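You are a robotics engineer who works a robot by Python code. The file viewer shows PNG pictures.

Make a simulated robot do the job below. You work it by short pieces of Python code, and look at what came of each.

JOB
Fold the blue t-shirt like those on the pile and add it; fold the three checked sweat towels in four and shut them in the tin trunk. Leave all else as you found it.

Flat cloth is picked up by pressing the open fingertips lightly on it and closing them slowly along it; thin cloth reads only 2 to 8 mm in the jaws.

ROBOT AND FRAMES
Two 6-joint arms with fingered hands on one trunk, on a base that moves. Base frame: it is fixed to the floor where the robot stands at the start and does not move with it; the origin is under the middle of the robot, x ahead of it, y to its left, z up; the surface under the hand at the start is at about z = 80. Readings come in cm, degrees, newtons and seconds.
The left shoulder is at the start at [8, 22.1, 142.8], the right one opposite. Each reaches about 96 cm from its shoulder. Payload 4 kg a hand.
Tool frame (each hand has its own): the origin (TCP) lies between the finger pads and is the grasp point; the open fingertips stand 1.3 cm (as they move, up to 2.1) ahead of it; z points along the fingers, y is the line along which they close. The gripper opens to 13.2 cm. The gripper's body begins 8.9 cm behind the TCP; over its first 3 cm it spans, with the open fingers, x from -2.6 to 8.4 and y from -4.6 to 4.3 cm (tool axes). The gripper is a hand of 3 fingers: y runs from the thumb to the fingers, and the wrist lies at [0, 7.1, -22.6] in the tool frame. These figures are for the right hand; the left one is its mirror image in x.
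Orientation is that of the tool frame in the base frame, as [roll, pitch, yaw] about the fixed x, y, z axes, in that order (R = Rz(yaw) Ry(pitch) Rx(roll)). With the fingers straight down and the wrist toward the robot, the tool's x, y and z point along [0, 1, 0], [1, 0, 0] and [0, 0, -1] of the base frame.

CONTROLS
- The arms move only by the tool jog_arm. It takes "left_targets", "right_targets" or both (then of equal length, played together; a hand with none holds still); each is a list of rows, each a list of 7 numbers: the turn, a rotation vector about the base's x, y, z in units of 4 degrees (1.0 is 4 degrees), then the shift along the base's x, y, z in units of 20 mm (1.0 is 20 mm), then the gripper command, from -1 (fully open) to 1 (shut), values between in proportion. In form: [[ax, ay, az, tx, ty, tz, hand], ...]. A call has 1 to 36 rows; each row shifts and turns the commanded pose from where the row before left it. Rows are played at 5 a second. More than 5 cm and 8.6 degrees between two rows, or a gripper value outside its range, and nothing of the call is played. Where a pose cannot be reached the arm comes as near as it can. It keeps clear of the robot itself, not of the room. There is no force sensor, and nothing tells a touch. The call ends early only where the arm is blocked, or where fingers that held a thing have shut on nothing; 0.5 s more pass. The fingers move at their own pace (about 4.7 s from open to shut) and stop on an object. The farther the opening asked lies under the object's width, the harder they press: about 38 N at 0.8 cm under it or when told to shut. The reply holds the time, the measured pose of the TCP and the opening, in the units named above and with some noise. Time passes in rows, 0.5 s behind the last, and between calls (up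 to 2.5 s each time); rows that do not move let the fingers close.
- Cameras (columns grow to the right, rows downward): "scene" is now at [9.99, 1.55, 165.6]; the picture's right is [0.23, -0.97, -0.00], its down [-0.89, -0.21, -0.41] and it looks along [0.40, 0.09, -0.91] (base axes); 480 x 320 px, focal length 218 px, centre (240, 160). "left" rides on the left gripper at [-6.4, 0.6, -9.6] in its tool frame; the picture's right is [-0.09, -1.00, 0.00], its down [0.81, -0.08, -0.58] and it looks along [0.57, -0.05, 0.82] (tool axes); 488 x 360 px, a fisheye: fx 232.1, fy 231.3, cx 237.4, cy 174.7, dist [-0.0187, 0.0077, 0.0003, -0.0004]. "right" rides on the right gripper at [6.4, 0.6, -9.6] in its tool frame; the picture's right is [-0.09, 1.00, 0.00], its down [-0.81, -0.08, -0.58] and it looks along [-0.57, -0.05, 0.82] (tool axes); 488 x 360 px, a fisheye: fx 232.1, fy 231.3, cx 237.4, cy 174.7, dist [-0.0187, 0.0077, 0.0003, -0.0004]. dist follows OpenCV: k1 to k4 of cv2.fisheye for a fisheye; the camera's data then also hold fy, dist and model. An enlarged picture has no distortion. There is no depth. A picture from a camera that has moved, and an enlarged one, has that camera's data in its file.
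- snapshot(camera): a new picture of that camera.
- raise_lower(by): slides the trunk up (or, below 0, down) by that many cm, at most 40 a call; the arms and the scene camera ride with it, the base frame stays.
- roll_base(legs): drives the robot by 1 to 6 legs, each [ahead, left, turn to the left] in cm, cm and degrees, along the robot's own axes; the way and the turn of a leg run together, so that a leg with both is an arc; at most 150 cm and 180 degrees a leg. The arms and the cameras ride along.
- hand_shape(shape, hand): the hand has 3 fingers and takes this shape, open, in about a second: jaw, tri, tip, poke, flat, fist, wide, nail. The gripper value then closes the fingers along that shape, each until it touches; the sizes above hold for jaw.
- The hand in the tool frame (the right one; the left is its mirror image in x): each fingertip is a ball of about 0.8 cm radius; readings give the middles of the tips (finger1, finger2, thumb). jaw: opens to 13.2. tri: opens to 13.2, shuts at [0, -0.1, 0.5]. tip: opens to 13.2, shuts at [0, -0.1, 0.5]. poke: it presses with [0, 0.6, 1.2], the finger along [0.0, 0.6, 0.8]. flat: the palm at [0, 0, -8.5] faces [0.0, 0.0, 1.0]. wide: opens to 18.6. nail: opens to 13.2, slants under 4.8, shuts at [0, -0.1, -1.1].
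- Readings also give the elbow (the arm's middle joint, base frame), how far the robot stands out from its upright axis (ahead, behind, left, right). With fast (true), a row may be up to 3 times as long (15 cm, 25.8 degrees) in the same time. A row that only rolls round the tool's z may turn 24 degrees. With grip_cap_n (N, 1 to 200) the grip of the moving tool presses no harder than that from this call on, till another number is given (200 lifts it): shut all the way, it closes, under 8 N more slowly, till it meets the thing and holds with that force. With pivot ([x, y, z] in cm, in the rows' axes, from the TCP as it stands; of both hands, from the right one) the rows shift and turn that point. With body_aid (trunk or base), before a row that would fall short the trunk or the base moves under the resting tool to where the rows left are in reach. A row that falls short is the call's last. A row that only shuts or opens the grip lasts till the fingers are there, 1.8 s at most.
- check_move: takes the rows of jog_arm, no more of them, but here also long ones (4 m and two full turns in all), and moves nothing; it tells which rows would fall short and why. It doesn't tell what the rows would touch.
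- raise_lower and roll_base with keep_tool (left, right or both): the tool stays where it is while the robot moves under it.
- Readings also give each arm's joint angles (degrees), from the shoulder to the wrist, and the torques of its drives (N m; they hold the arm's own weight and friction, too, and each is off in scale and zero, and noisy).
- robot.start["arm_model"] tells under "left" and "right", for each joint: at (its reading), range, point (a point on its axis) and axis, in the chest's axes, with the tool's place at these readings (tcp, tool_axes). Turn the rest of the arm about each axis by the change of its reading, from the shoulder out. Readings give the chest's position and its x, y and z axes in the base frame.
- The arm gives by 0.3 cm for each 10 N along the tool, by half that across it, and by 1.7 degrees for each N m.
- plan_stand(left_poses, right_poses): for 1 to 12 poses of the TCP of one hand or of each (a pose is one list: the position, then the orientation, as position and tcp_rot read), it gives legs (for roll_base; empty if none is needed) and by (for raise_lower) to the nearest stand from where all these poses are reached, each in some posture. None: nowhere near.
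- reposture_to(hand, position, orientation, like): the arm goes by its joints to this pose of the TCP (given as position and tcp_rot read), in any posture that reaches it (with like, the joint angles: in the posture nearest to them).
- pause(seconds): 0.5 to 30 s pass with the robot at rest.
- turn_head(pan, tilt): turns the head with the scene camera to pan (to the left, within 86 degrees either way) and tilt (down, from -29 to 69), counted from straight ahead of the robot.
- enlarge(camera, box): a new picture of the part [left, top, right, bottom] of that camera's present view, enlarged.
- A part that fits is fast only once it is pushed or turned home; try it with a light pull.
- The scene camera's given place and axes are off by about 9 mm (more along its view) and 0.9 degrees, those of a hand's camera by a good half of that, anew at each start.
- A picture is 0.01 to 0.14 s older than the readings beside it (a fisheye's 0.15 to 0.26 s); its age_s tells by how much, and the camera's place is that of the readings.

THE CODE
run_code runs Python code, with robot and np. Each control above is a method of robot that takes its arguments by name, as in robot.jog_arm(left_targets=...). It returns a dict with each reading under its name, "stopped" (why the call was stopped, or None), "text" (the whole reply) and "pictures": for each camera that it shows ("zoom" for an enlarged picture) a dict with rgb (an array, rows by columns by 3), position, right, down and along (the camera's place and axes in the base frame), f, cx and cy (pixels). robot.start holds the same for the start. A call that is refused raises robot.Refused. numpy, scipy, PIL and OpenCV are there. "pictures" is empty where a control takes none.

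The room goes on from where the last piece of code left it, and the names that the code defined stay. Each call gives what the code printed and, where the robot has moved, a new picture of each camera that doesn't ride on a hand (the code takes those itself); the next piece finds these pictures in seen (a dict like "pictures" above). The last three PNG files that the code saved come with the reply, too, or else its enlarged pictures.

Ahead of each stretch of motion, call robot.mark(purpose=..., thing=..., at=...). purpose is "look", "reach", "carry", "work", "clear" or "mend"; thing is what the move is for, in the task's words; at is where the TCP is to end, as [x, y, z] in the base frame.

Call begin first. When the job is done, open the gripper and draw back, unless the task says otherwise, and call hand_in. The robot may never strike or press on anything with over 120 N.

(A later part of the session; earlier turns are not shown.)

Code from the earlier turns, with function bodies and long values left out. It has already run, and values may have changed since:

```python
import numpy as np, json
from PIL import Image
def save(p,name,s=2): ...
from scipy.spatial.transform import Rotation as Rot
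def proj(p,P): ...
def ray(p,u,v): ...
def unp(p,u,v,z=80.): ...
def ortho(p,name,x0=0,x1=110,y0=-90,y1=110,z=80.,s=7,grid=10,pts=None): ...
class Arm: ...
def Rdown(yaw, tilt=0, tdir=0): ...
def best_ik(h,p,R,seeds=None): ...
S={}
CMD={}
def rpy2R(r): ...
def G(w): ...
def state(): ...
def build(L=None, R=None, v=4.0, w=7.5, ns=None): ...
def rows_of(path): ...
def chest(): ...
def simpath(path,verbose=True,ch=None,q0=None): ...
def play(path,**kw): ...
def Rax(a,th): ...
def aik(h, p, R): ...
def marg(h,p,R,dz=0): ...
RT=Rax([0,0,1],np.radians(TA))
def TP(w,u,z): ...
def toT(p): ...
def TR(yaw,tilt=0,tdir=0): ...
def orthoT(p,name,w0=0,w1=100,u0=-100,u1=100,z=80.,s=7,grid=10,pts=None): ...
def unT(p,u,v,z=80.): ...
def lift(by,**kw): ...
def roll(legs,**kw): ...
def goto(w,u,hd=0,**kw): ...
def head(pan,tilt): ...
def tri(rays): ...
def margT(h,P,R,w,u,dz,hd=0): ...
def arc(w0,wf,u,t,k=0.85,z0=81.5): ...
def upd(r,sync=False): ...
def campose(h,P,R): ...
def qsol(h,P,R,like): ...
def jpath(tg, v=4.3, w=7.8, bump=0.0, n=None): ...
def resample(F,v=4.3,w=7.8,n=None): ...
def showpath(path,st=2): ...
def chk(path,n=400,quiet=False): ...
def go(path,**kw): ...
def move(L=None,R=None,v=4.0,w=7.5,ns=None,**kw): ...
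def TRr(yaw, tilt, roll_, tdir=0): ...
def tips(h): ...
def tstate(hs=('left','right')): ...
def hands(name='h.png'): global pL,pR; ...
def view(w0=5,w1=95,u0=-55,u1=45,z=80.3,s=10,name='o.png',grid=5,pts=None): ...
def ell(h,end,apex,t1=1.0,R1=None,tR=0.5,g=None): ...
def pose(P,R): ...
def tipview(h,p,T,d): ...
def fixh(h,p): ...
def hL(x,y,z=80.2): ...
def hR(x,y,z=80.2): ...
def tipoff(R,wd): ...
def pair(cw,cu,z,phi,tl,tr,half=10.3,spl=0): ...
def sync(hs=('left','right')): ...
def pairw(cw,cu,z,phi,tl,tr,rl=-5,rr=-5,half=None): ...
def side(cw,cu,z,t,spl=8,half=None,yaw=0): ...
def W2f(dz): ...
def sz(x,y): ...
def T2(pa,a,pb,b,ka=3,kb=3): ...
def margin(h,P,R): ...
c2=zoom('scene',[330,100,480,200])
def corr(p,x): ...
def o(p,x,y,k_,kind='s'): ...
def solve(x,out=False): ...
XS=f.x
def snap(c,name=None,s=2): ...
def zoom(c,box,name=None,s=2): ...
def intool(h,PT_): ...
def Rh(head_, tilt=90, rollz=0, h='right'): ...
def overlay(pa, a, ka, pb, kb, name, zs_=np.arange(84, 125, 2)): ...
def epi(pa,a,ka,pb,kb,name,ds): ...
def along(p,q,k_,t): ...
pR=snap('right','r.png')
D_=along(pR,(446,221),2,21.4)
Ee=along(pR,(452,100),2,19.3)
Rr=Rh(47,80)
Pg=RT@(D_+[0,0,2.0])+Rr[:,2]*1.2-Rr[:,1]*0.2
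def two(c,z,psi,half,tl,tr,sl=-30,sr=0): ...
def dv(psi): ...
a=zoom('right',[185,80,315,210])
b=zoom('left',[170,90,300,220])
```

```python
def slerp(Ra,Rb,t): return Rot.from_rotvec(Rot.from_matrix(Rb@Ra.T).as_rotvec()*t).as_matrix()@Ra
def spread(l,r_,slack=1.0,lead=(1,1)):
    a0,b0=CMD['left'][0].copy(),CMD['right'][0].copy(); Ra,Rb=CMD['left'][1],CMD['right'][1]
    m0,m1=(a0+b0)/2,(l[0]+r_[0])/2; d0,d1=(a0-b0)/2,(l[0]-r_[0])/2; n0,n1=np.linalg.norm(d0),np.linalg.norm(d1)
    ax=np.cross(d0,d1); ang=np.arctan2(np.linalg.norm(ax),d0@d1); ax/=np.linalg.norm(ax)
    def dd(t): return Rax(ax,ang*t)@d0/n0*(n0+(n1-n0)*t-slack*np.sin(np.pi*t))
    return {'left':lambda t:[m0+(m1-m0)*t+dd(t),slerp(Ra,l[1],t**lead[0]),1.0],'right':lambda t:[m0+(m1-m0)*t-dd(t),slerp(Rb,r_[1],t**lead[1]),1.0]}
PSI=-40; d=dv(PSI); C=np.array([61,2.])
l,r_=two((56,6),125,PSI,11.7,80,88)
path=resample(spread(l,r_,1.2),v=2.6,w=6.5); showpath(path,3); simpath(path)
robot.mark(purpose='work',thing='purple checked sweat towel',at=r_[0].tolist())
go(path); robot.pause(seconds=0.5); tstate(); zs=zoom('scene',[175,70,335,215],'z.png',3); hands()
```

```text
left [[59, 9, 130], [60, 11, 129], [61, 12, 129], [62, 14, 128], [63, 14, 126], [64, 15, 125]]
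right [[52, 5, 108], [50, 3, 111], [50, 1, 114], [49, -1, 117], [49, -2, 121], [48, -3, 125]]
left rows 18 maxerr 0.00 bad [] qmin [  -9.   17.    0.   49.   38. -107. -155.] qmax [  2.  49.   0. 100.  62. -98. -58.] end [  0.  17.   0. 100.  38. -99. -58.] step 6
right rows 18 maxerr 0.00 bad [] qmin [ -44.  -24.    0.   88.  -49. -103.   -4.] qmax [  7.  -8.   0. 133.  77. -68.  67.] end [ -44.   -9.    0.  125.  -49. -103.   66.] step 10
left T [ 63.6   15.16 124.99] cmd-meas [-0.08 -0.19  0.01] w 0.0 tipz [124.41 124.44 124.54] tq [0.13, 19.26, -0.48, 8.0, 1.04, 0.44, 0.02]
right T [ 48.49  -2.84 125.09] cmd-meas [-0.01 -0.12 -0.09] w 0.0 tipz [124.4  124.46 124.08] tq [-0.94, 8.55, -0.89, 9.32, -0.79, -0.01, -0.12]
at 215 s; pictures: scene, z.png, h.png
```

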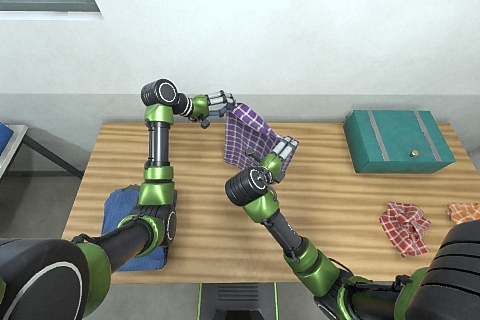

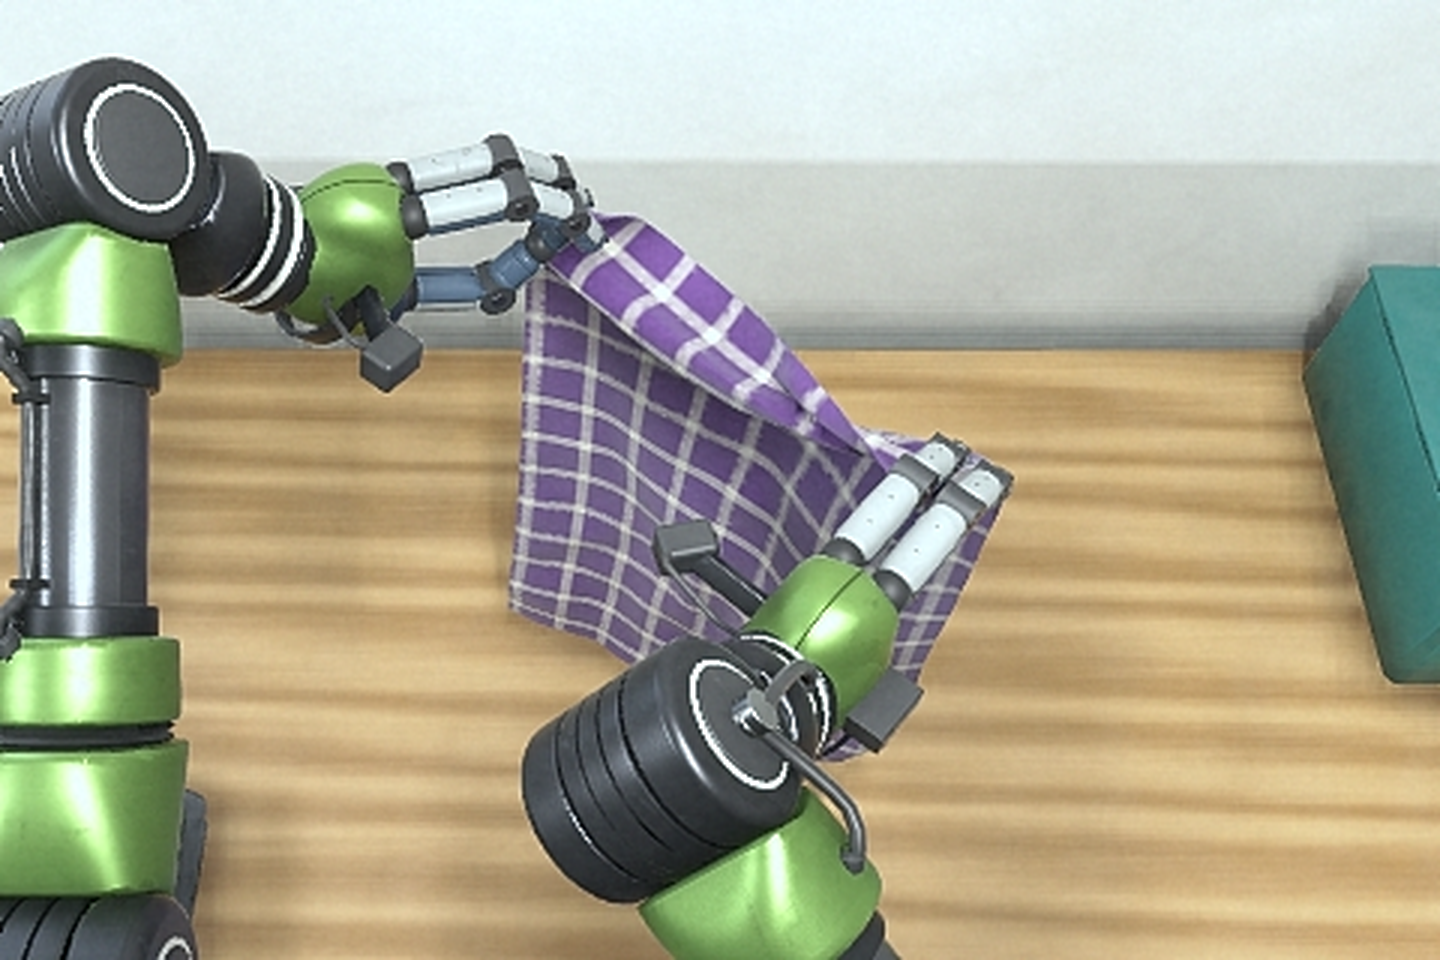

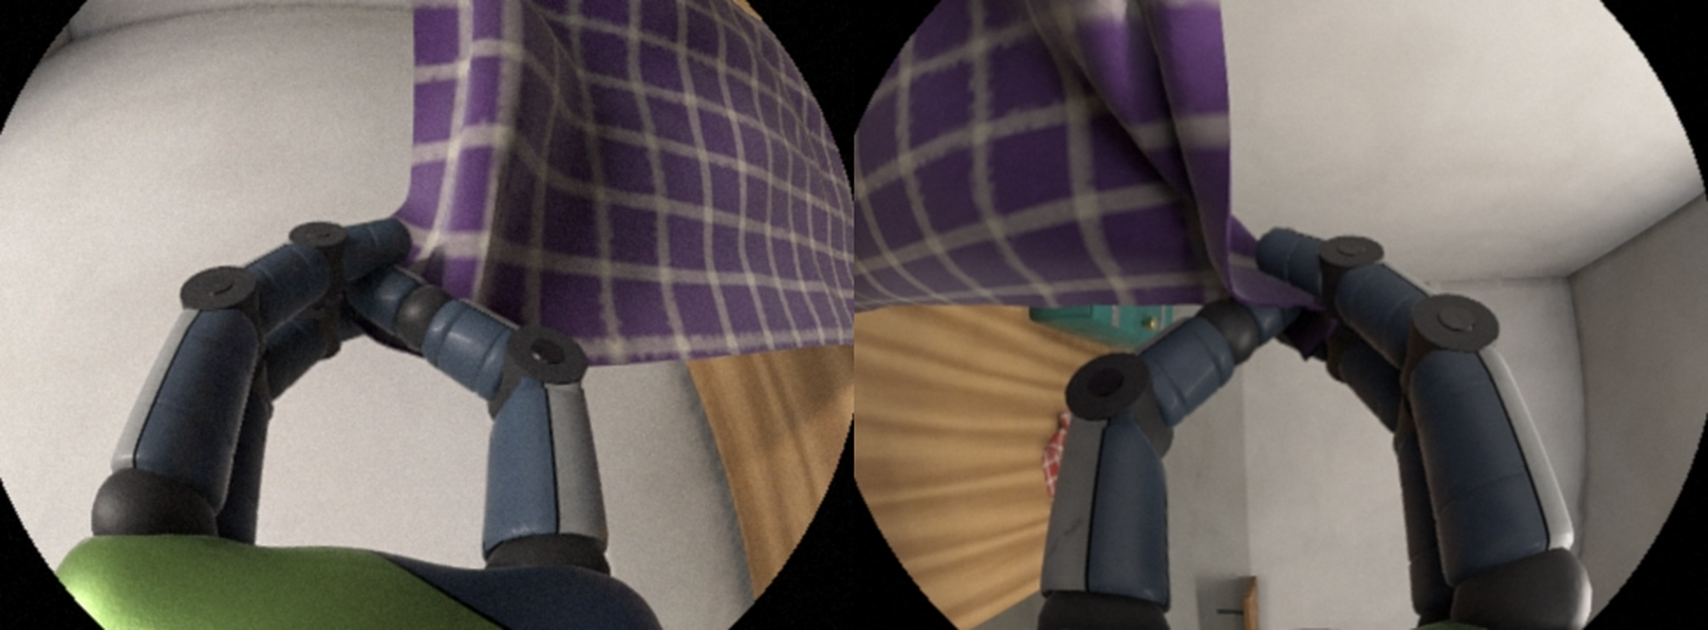

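```python
for z_ in(80,82,84,86): print(z_,unT(zs,510/3,607/3,z_).round(1))
for C in((57,4),(59,3),(61,2)):
  C=np.array(C)
  for dz in(16,10,5):
    o_=[]
    for s_,z_,t_ in((-13,123.5,88),(-5,117,78),(3,109,66),(9.5,102,58),(0,92,55),(-9,84,55)):
        l,r_=two(C+d*s_,z_,PSI,12.1,t_,t_); o_.append((round(margT('left',*l[:2],1.7,12.6,dz)),round(margT('right',*r_[:2],1.7,12.6,dz))))
    print(C,dz,o_)
```

```text
80 [65.1 20.9 80. ]
82 [64.  20.8 82. ]
84 [63.  20.6 84. ]
86 [61.9 20.5 86. ]
[57  4] 16 [(16, -1), (23, 13), (32, 24), (24, 32), (27, 42), (20, 52)]
[57  4] 10 [(9, -8), (15, 5), (23, 15), (35, 22), (40, 32), (45, 42)]
[57  4] 5 [(4, -12), (9, -2), (16, 7), (27, 14), (31, 24), (39, 34)]
[59  3] 16 [(17, 2), (25, 15), (34, 25), (1, 32), (13, 43), (-99, 53)]
[59  3] 10 [(11, -5), (17, 7), (25, 16), (32, 23), (39, 33), (39, 43)]
[59  3] 5 [(5, -10), (11, 0), (18, 8), (30, 15), (33, 25), (40, 34)]
[61  2] 16 [(19, 5), (26, 18), (37, 27), (-99, 33), (-99, 44), (-99, 53)]
[61  2] 10 [(12, -2), (19, 9), (27, 17), (19, 23), (30, 34), (32, 44)]
[61  2] 5 [(7, -7), (12, 2), (20, 9), (33, 15), (36, 26), (42, 35)]
at 215 s; pictures: none, as the robot has not moved
```

```python
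c0=np.array([50.5,9.5]); H=12.1
W=[two(c0,123.6,PSI,H,85,93),two(c0+d*6,118.9,PSI,H,76,82),two(c0+d*14.5,110.3,PSI,H,66,68),two(c0+d*22,102.3,PSI,H,60,58)]
path=build([a for a,b in W],[b for a,b in W],v=2.0,w=5); simpath(path); go(path); tstate()
zz=view(w0=30,w1=90,u0=-30,u1=40,s=12); hands()
```

```text
left rows 21 maxerr 1.00 bad [20] qmin [-14.   8.   0.  27.  18. -98. -65.] qmax [  7.  45.   0. 107.  44. -61. -59.] end [-14.  45.   0.  27.  18. -61. -63.] step 14
right rows 21 maxerr 0.00 bad [] qmin [ -58.  -13.    0.   94.  -56. -108.   49.] qmax [ -8.   1.   0. 125. -13. -83.  78.] end [ -8.   1.   0.  94. -13. -83.  49.] step 4
left hand would fall short: row 21 (row 21: the arm is stretched; short by 0.7 cm and 0.0 degrees; the last pose is in reach with the trunk moved by -15.0 cm; with body_aid the robot looks for a place from which the rows are in reach)
left rows 21 maxerr 1.00 bad [20] qmin [-14.   8.   0.  27.  18. -98. -65.] qmax [  7.  45.   0. 107.  44. -61. -59.] end [-14.  45.   0.  27.  18. -61. -63.] step 14
right rows 21 maxerr 0.00 bad [] qmin [ -58.  -13.    0.   94.  -56. -108.   49.] qmax [ -8.   1.   0. 125. -13. -83.  78.] end [ -8.   1.   0.  94. -13. -83.  49.] step 4
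Traceback (most recent call last):
  File "code87", line 3, in <module>
    path=build([a for a,b in W],[b for a,b in W],v=2.0,w=5); simpath(path); go(path); tstate()
                                                                            ~~^^^^^^
  File "code15", line 12, in go
    simpath(path); raise RuntimeError('not in reach; nothing moved')
                   ^^^^^^^^^^^^^^^^^^^^^^^^^^^^^^^^^^^^^^^^^^^^^^^^^
RuntimeError: not in reach; nothing moved
at 215 s; pictures: scene
```

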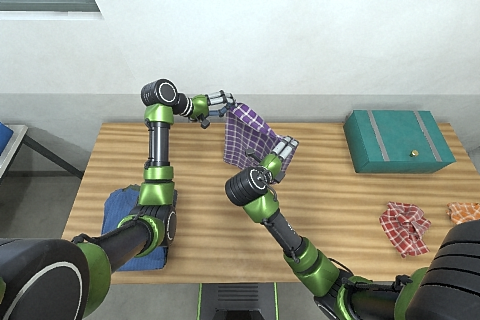

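```python
c0=np.array([49.3,11.3])
W=[two(c0,123.6,PSI,H,85,96),two(c0+d*6,118.9,PSI,H,77,84),two(c0+d*14.5,110.3,PSI,H,68,68,sl=-26),two(c0+d*22,102.3,PSI,H,66,58,sl=-20)]
Wb=[two(c0+d*13,93,PSI,H,64,58,sl=-22),two(c0+d*4,84.5,PSI,H,60,58,sl=-25)]
pa=build([a for a,b in W+Wb],[b for a,b in W+Wb],v=3,w=7); simpath(pa)
if chk(pa):
    move([a for a,b in W],[b for a,b in W],v=2.0,w=5); tstate()
    zz=view(w0=30,w1=90,u0=-30,u1=40,s=12); hands()
```

```text
left rows 25 maxerr 0.02 bad [] qmin [ -13.    6.    0.   24.   22. -100.  -80.] qmax [  9.  35.   0. 108.  45. -44. -56.] end [ -3.  26.   0.  24.  26. -44. -80.] step 12
right rows 25 maxerr 0.00 bad [] qmin [ -62.  -12.    0.   68.  -59. -110.   51.] qmax [-11.  -1.   0. 124. -14. -62.  88.] end [-39.  -4.   0.  68. -20. -62.  88.] step 6
every row is in reach
left T [ 73.97   6.47 102.31] cmd-meas [-0.04 -0.04 -0.01] w 0.0 tipz [101.64 101.69 102.03] tq [0.18, 26.95, -0.25, 7.24, 0.69, 0.32, -0.03]
right T [ 58.4  -12.02 102.39] cmd-meas [-0.03 -0.09 -0.09] w 0.0 tipz [101.36 101.49 101.31] tq [-0.07, 13.66, -0.22, 10.25, -0.3, 0.05, -0.06]
at 222 s; pictures: scene, o.png, h.png
```

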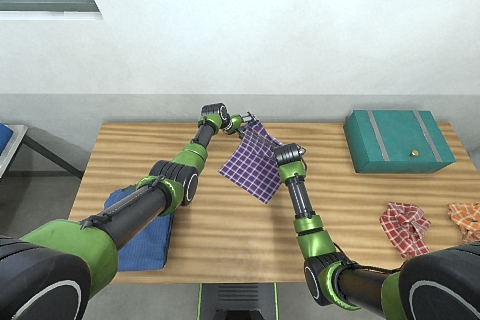

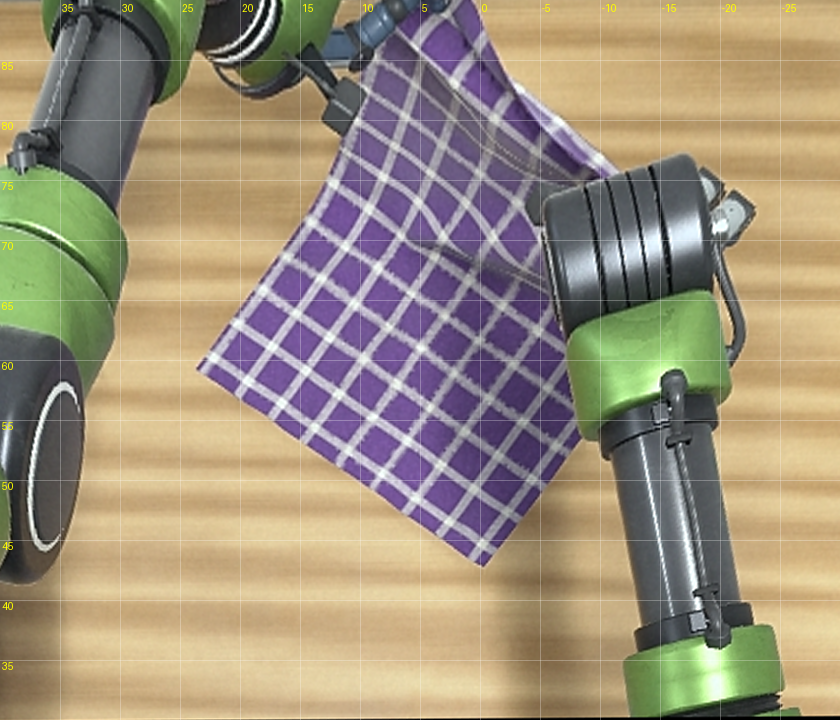

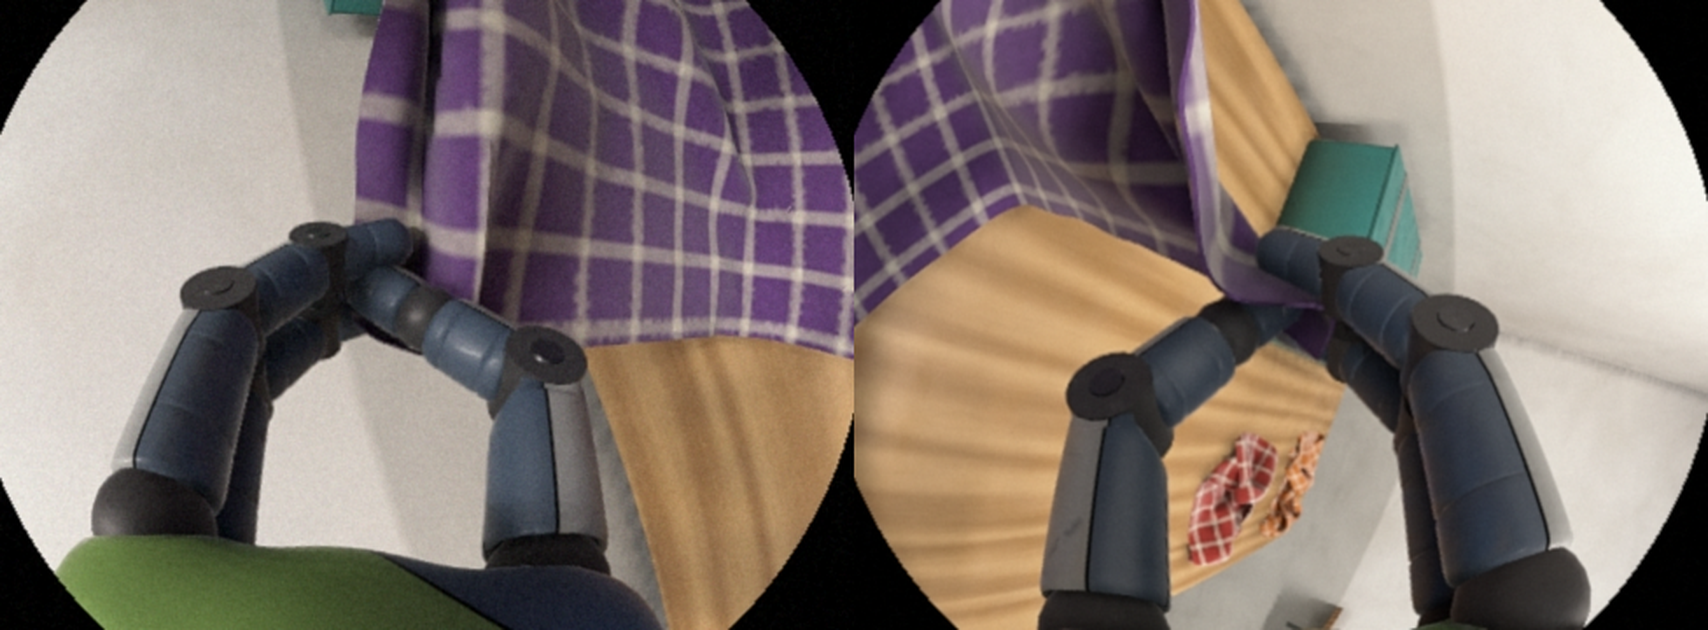

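```python
lift(-11,keep_tool='both')
CLn=np.array([59.3,23.6]); CRn=np.array([42.8,-0.2])
n=(CLn-CRn)/np.linalg.norm(CLn-CRn); d=np.array([n[1],-n[0]]); PSI=np.degrees(np.arctan2(d[1],d[0])); F=(CLn+CRn)/2+n*0.3; print(PSI,F)
H=12.35
W=[two(F+d*21.3,100.6,PSI,H,62,56,sl=-32),two(F+d*13,94,PSI,H,62,58,sl=-42),two(F+d*6,87.5,PSI,H,64,62,sl=-50)]
path=build([a for a,b in W],[b for a,b in W],v=1.8,w=5); simpath(path); go(path); tstate()
zz=view(w0=30,w1=90,u0=-30,u1=40,s=12); hands()
```

```text
-34.73269170855337 [51.22092456 11.94654573]
left rows 15 maxerr 0.00 bad [] qmin [-11.  26.   0.  50.  19. -80. -92.] qmax [  1.  38.   0.  62.  25. -76. -52.] end [  1.  26.   0.  50.  25. -76. -92.] step 5
right rows 15 maxerr 0.00 bad [] qmin [ -34.  -10.    0.   96.  -21. -100.   43.] qmax [-11.   5.   0. 109. -12. -79.  71.] end [-34. -10.   0.  96. -21. -79.  71.] step 3
left T [63.16 18.7  87.52] cmd-meas [ 0.02 -0.03 -0.02] w 0.0 tipz [86.69 86.89 87.25] tq [0.55, 22.89, -0.49, 7.48, 0.55, 0.13, 0.08]
right T [49.08 -1.6  87.48] cmd-meas [ 0.04 -0.02  0.02] w 0.0 tipz [86.46 86.61 86.4 ] tq [0.14, 7.4, -0.29, 8.88, -0.49, -0.21, -0.03]
at 229 s; pictures: scene, o.png, h.png
```

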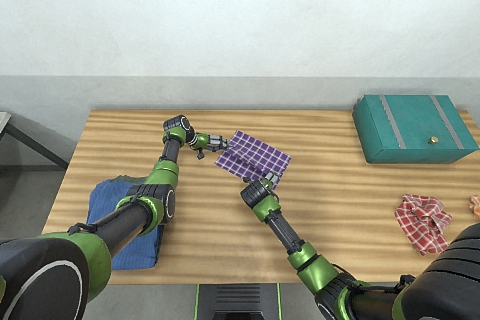

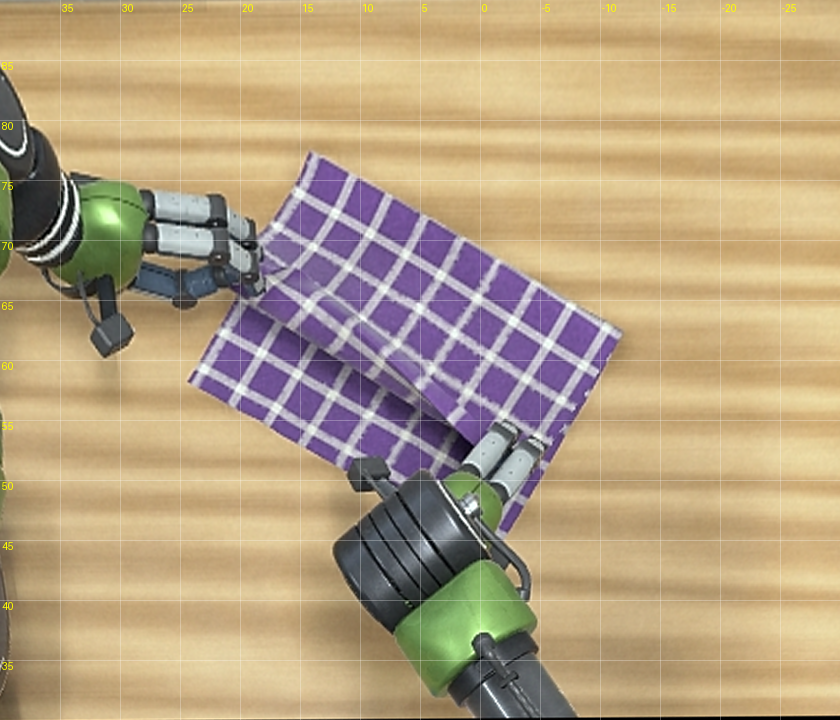

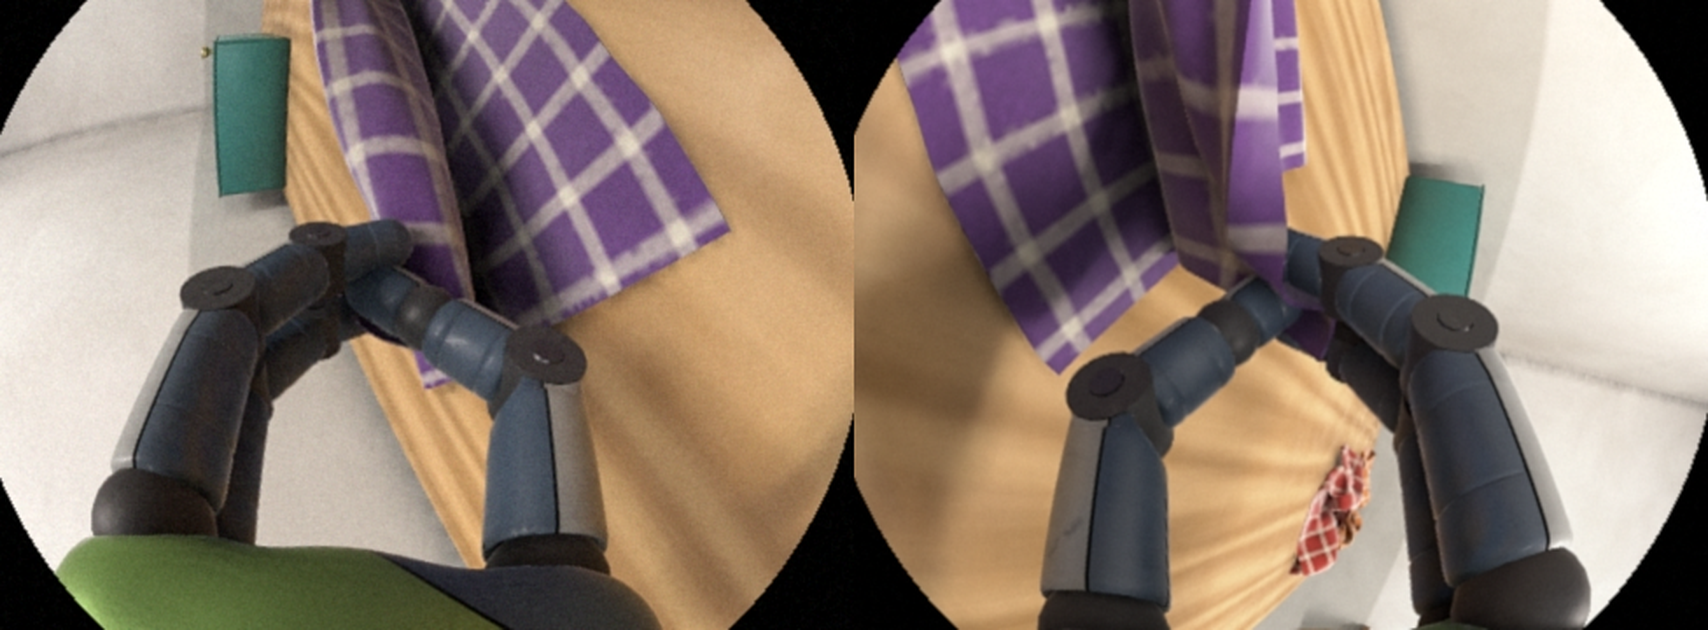

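```python
CLn=hL(730,232,80.1)[:2]; CRn=hR(1060,373,80.1)[:2]; print(CLn,CRn)
CLn=(CLn+[58.2,24.3])/2
n=(CLn-CRn)/np.linalg.norm(CLn-CRn); d=np.array([n[1],-n[0]]); PSI=np.degrees(np.arctan2(d[1],d[0])); print(PSI,np.linalg.norm(CLn-CRn))
PLf=CLn+d*1.6-n*1.6; PRf=CRn+d*1.9+n*2.3; print(np.linalg.norm(PLf-PRf))
RLf=TR(PSI-52,55,PSI-52); RRf=TR(PSI,52,PSI)
move([(TP(*PLf,83.4),RLf,None)],[(TP(*PRf,83.3),RRf,None)],v=1.4,w=4); tstate()
zz=view(w0=30,w1=90,u0=-30,u1=40,s=12); hands()
```

```text
[58.3 24.7] [44.1 -1.2]
-28.836461976683207 29.337902106319735
25.439671058618387
left T [58.85 22.3  83.38] cmd-meas [0.03 0.03 0.02] w 0.0 tipz [82.48 82.68 83.13] tq [1.74, 19.81, -0.38, 7.84, 0.13, 0.38, 0.28]
right T [ 4.684e+01 -4.000e-02  8.325e+01] cmd-meas [ 0.04 -0.06  0.05] w 0.0 tipz [82.15 82.29 82.16] tq [0.49, 5.03, -0.35, 8.55, -0.59, -0.48, 0.04]
at 231 s; pictures: scene, o.png, h.png
```

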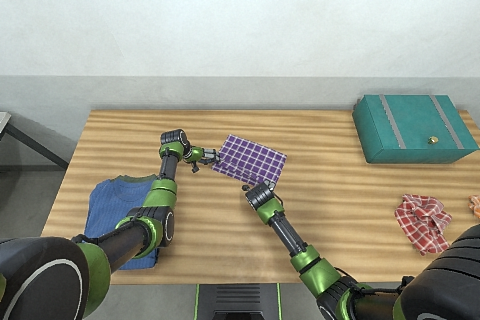

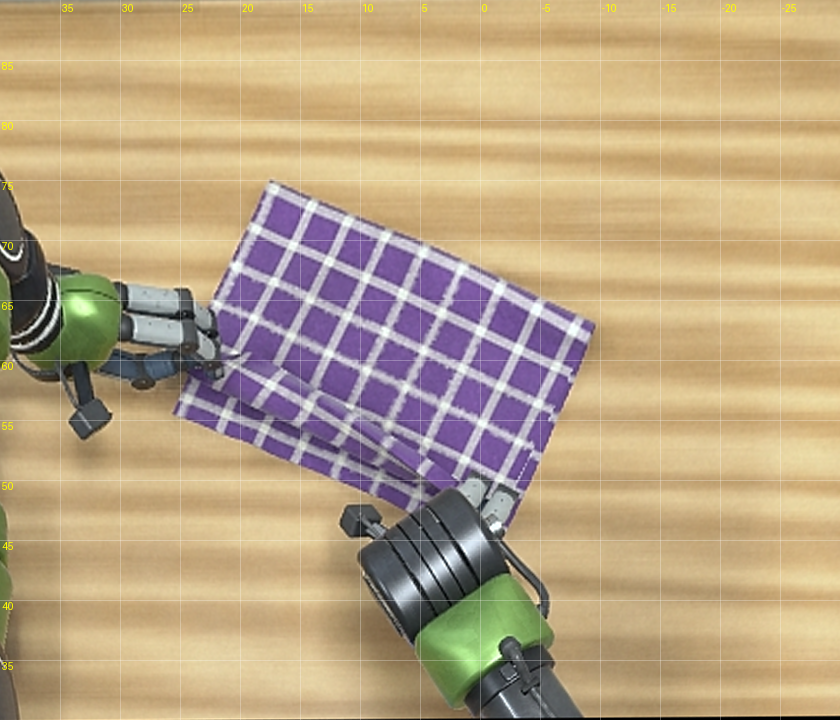

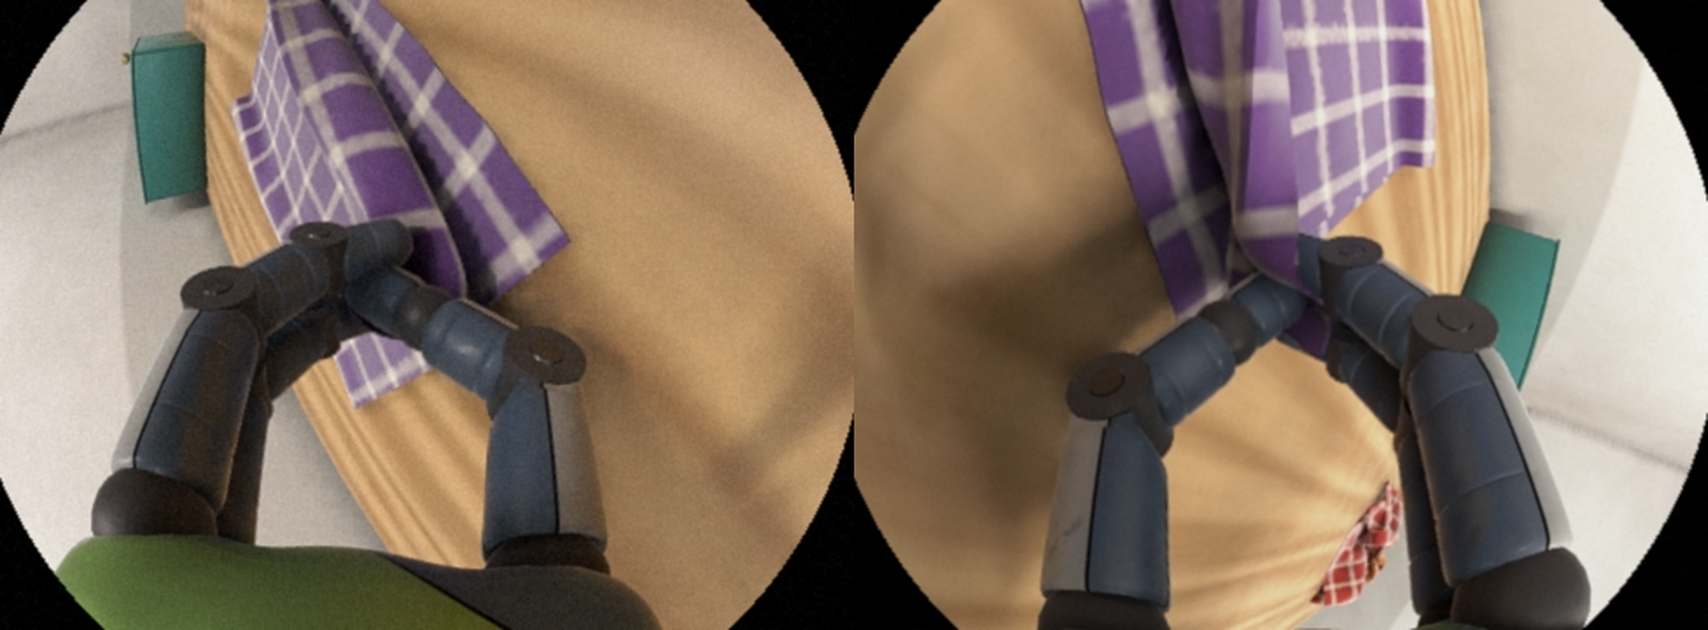

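```python
def back(h,dist,up=0):
    z_=CMD[h][1][:,2].copy(); z_[2]=0; z_/=np.linalg.norm(z_); return CMD[h][0]-z_*dist+[0,0,up]
robot.mark(purpose='clear',thing='purple checked sweat towel',at=back('right',6,5).tolist())
move([(back('left',0.3,0.2),None,G(2.4)),(back('left',4.5,0.5),None,G(3.2)),(back('left',7,6),None,G(4))],[(back('right',0.3,0.2),None,G(2.4)),(back('right',4.5,0.5),None,G(3.2)),(back('right',7,6),None,G(4))],v=[1,1.4,3],ns=[5,0,0]); tstate()
zz=view(w0=30,w1=90,u0=-30,u1=40,s=12); hands()
```

```text
left T [57.75 29.28 89.38] cmd-meas [ 0.02 -0.05  0.02] w 3.88 tipz [90.59 90.54 85.95] tq [-0.11, 19.22, -0.41, 7.42, 0.66, -0.1, -0.08]
right T [40.65  3.28 89.29] cmd-meas [ 0.09 -0.    0.01] w 3.88 tipz [90.31 90.21 85.94] tq [-0.44, 5.63, 0.26, 9.79, -0.41, -0.12, -0.11]
at 236 s; pictures: scene, o.png, h.png
```

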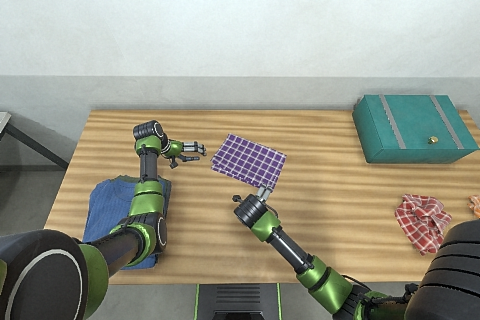

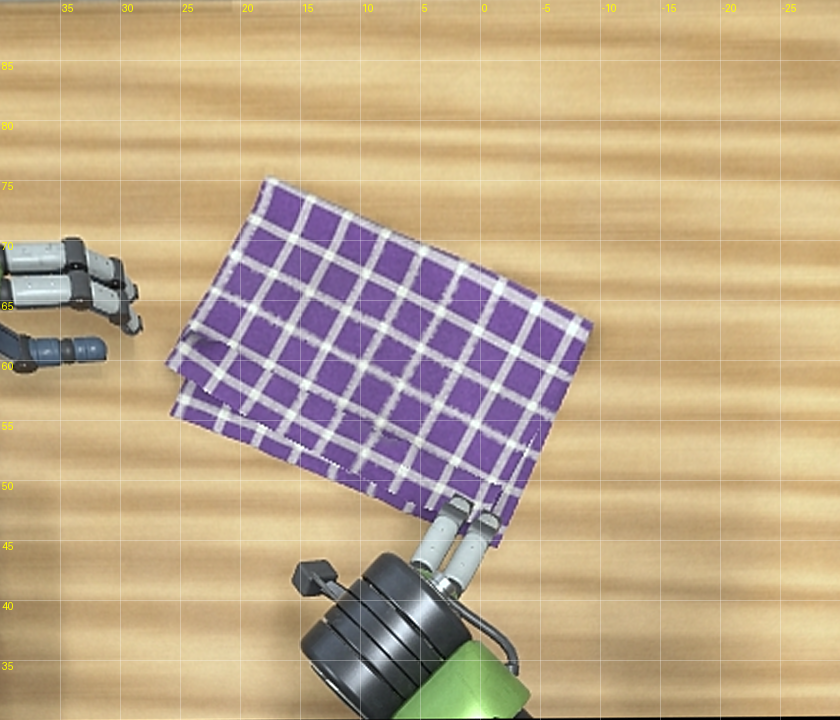

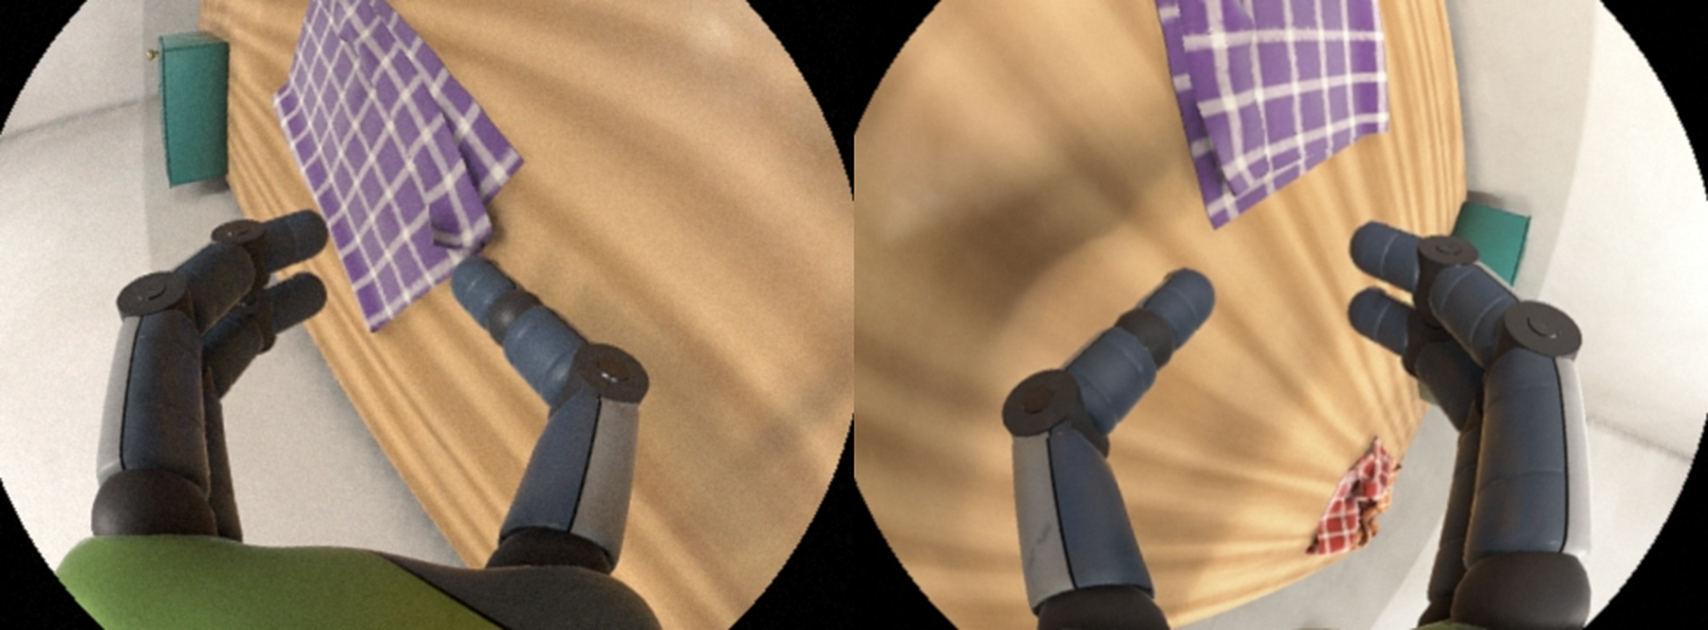

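```python
PUR=dict(cL=np.array([75.2,18.]),cR=np.array([62.8,-9.2]),fL=np.array([55.5,25.8]),fR=np.array([44.5,-1.6]))
robot.mark(purpose='reach',thing='tin trunk lid',at=TP(62,-66,95).tolist())
lift(11); goto(2,-45)
zk=zoom('scene',[250,105,380,190],'z.png',3); state()
```

```text
base T [  2.5 -44.6   0. ] 0.4
left [63.29, -11.32, 100.38] [125.0, 0.2, 24.5] w 3.91 q [11.2, 13.2, 0.0, 76.9, 14.9, -90.8, -92.0] cmd-meas [0. 0. 0.]
right [53.87, -41.0, 100.31] [128.4, -0.1, 76.6] w 3.88 q [-45.1, -16.9, 0.0, 110.3, -11.1, -90.0, 73.7] cmd-meas [0. 0. 0.]
base [14.15, -42.42, 15.6] chest [14.07, -42.32, 158.62] t 242.1 stopped None
at 242 s; pictures: scene, z.png
```

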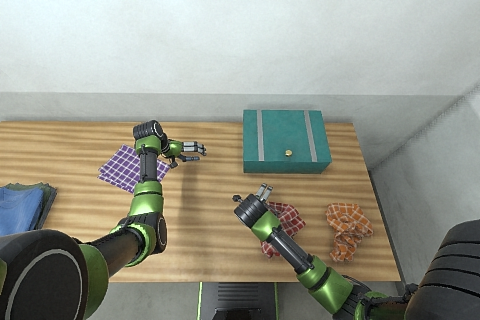

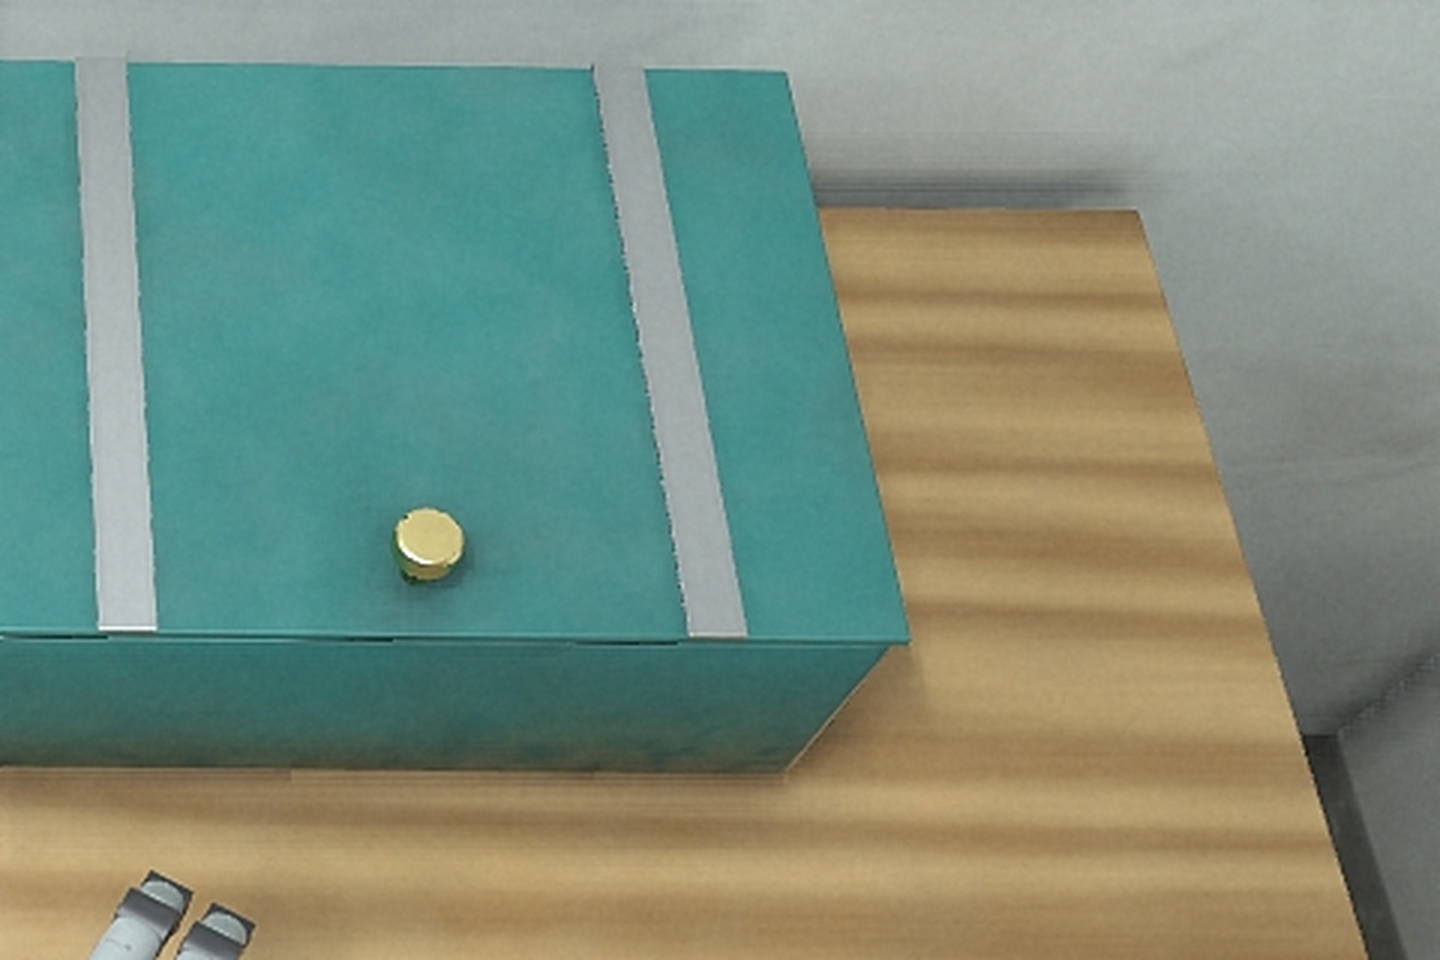

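```python
c2c=corr(c2,XS)
for n,a,b in(('knob',(430,536),(544,337)),('fr',(908,638),(808,395)),('br',(787,72),(638,69))): print(n,T2(zk,a,c2c,b,3,2))
print('wall',unT(zk,1325/3,735/3,8).round(1),unT(zk,1325/3,735/3,10).round(1),'knob dia',np.linalg.norm(unT(zk,396/3,536/3,96.5)-unT(zk,464/3,536/3,96.5)))
print('front base',unT(zk,100/3,768/3,80).round(1),unT(zk,785/3,770/3,80).round(1))
K=np.array([61.9,-66.1,96.5]); Rk=TR(-90,12)
path=jpath({'right':(TP(K[0]-1.2,K[1],101),Rk,G(5.5)),'left':(TP(52,-48,103),TR(-30,80,-30),G(0.8))},bump={'right':3,'left':0}); showpath(path); simpath(path)
if chk(path): play(path); sync(); tstate(); pR=snap('right','r.png')
```

```text
knob (array([ 61.9, -66.1,  96.6]), 0.04)
fr (array([ 59.1, -85.9,  93.8]), 0.08)
br (array([ 88.8, -85.8,  93.8]), 0.03)
wall [  96.5 -159.3    8. ] [  95.5 -158.    10. ] knob dia 2.7445433647054376
front base [ 59.1 -54.2  80. ] [ 59.5 -85.7  80. ]
right [[44, -54, 100], [48, -55, 100], [52, -57, 100], [56, -61, 100], [61, -66, 101]]
left [[59, -33, 98], [59, -38, 98], [58, -42, 98], [56, -45, 100], [52, -48, 103]]
right rows 10 maxerr 0.00 bad [] qmin [-39. -14.   0.  84.  -6. -95.  74.] qmax [  8.  13.   0. 109.  41. -91.  81.] end [  8.  13.   0.  84.  41. -91.  80.] step 5
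left rows 10 maxerr 0.01 bad [] qmin [-32. -14.   0.  78.  -2. -86. -83.] qmax [  7.  11.   0.  98.  13. -44.   3.] end [-32. -14.   0.  98.  -2. -44.   3.] step 10
every row is in reach
left T [ 52.03 -48.29 103.05] cmd-meas [0. 0. 0.] w 0.95 tipz [103.34 103.31 100.88] tq [-0.37, 6.31, -0.43, 7.81, 0.21, 0.81, 0.02]
right T [ 60.72 -66.39 101.01] cmd-meas [0. 0. 0.] w 5.43 tipz [99.97 99.37 99.77] tq [-0.47, 18.68, -0.28, 9.45, 0.52, 0.0, -0.19]
at 245 s; pictures: scene, r.png
```

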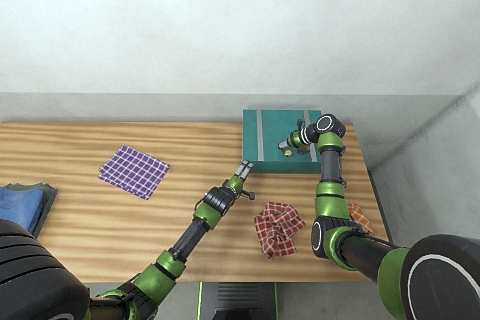

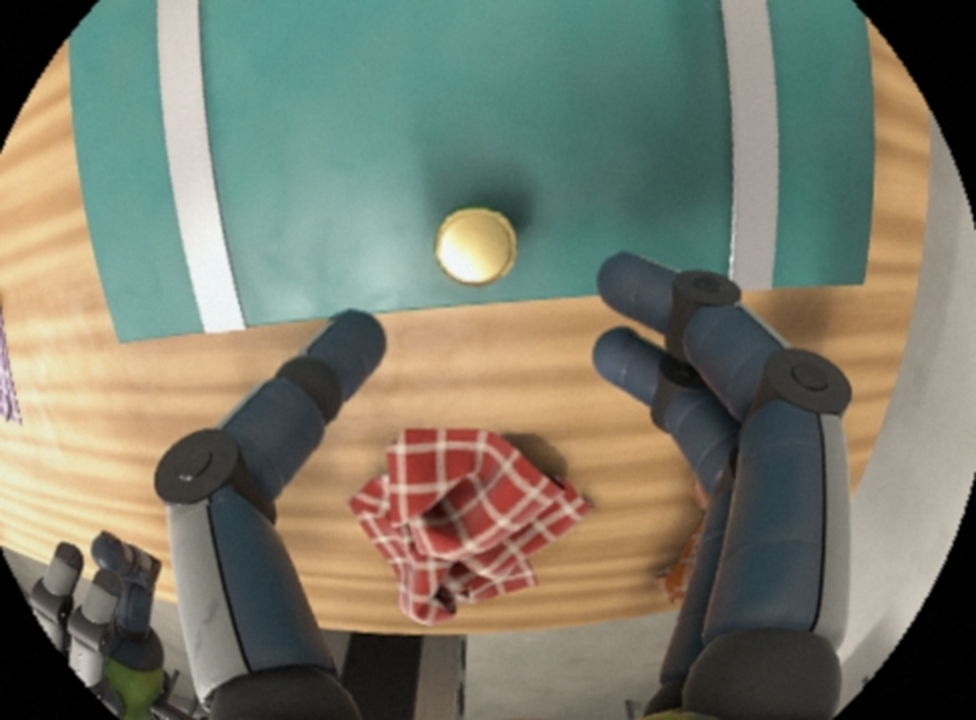

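```python
Kc=unT(pR,476/2-.25,249/2-.25,96.6); print(Kc)
K=np.array([(Kc[0]+61.9)/2,(Kc[1]-66.1)/2,95.55])
move(None,[(TP(K[0]-0.1,K[1],K[2]),Rk,G(4.2))],v=1.6)
move(None,[(None,None,1.0)],ns=[8],grip_cap_n=25); tstate(['right']); print(S['right_fingertips'])
HG=np.array([88.6,93.5])
def lidpt(P,th):
    a=np.radians(th); v=np.array([P[0],P[2]])-HG
    return TP(HG[0]+v[0]*np.cos(a)+v[1]*np.sin(a),P[1],HG[1]-v[0]*np.sin(a)+v[1]*np.cos(a))
K0=toT(CMD['right'][0])
robot.mark(purpose='work',thing='tin trunk lid',at=lidpt(K0,26).tolist())
move(None,[(lidpt(K0,t),TR(-90,12-t*0.55),None) for t in(2,4,7)],v=0.6); tstate(['right']); pR=snap('right','r.png')
```

```text
[ 62.21455387 -65.98094796  96.6       ]
right T [ 61.96 -65.77  95.38] cmd-meas [-0.01 -0.27  0.17] w 1.82 tipz [94.43 94.26 94.49] tq [1.71, 23.09, -0.39, 9.75, -0.51, -0.06, -0.09]
[[1.2, 1.5, 0.4], [-1.12, 0.68, 0.09], [-0.11, -1.29, 0.07]]
right T [ 62.36 -65.75  98.51] cmd-meas [ 0.04 -0.29  0.27] w 1.79 tipz [97.47 97.56 97.63] tq [2.1, 25.4, -1.22, 11.08, -0.35, -0.04, -0.16]
at 251 s; pictures: scene, r.png
```

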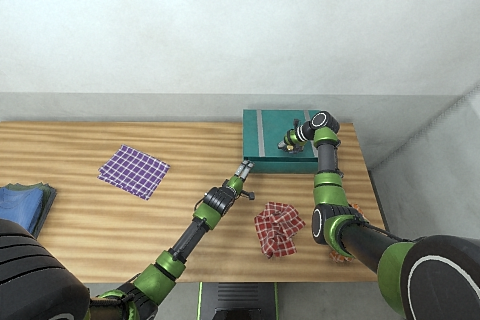

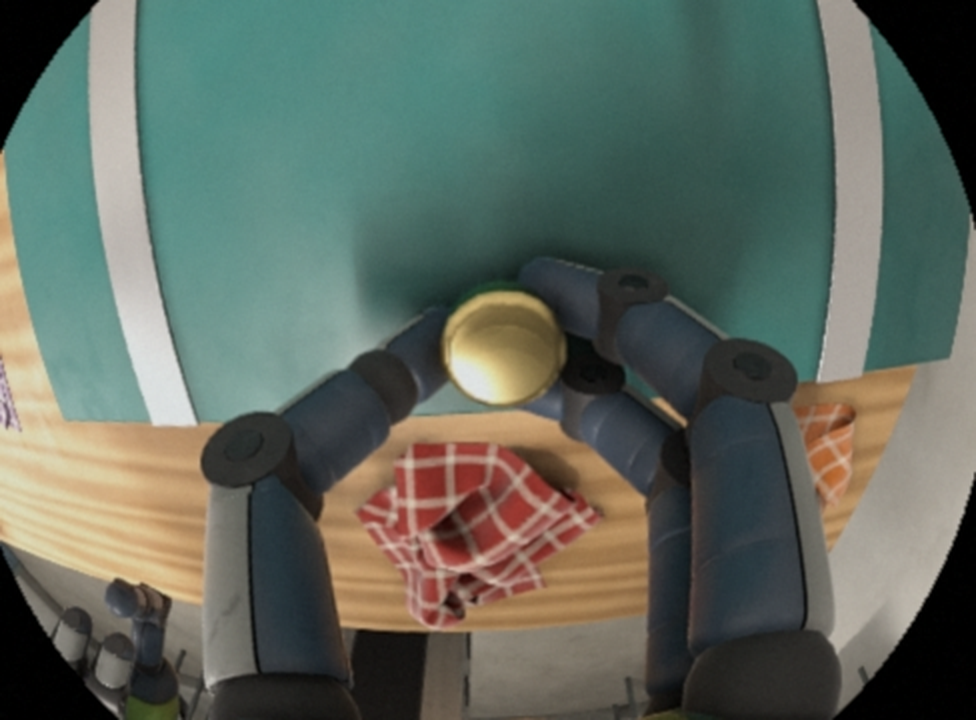

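```python
bw,bu=2.5,-44.6
for dz in(16,10,5,0):
    print(dz,'right',[round(margT('right',lidpt(K0,t),TR(-90,tl),bw,bu,dz)) for t,tl in((18,4),(22,2),(28,0))],
      'left',[[round(margT('left',lidpt([64.5,uu,91.3],t),Rh(hd,tl,h='left'),bw,bu,dz)) for t,tl in((22,88),(50,88),(75,85),(90,80),(97,80))] for uu,hd in((-51,-20),(-51,-30))])
print([toT(lidpt([64.5,-51,91.3],t)).round(1) for t in(22,50,90,97)])
```

```text
16 right [18, 16, 13] left [[30, 49, 43, 26, -99], [23, 44, 35, 11, -99]]
10 right [11, 9, 6] left [[51, 63, 56, 42, 29], [47, 59, 50, 33, 15]]
5 right [5, 3, 1] left [[64, 61, 64, 50, 40], [60, 58, 55, 43, 30]]
0 right [0, -2, -4] left [[59, 53, 63, 57, 47], [61, 57, 53, 50, 39]]
[array([ 65.4, -51. , 100.5]), array([ 71.4, -51. , 110.5]), array([ 86.4, -51. , 117.6]), array([ 89.4, -51. , 117.7])]
at 251 s; pictures: none, as the robot has not moved
```

```python
lift(-6,keep_tool='both')
Lc=[64.5,-52,90.7]; RLh=Rh(-20,88,h='left')
Rs=[(lidpt(K0,t),TR(-90,12-t*0.46),None) for t in(11,15,19,22,24)]
La=lidpt(Lc,24); L0=CMD['left']
Ls=[(L0[0]+(La-RLh[:,2]*11-L0[0])*k_,slerp(L0[1],RLh,k_),None) for k_ in(.2,.4,.6,.8,1)]
path=build(Ls+[(La,None,None)],Rs+[None],v=[1.3]*5+[2.2],w=7.5); simpath(path); go(path); tstate(); hands()
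```

```text
left rows 20 maxerr 0.00 bad [] qmin [-31. -15.   0.  64.   5. -52. -26.] qmax [-22.   7.   0. 108. 110. -39.   2.] end [-22.   7.   0.  64. 110. -41. -26.] step 8
right rows 20 maxerr 0.01 bad [] qmin [   7.   18.    0.   80.   41. -107.   87.] qmax [  7.  28.   0.  84.  42. -97.  97.] end [   7.   28.    0.   80.   42. -107.   97.] step 1
left T [ 65.43 -52.09 100.62] cmd-meas [0.01 0.09 0.12] w 0.99 tipz [100.99  98.56  99.75] tq [0.2, 15.84, -0.22, 7.28, 0.7, -0.56, -0.26]
right T [ 64.99 -65.83 106.2 ] cmd-meas [ 0.1  -0.21  0.01] w 1.6 tipz [104.84 105.48 105.22] tq [4.22, 33.01, -0.58, 11.87, -1.48, 0.37, -1.05]
at 258 s; pictures: scene, h.png
```

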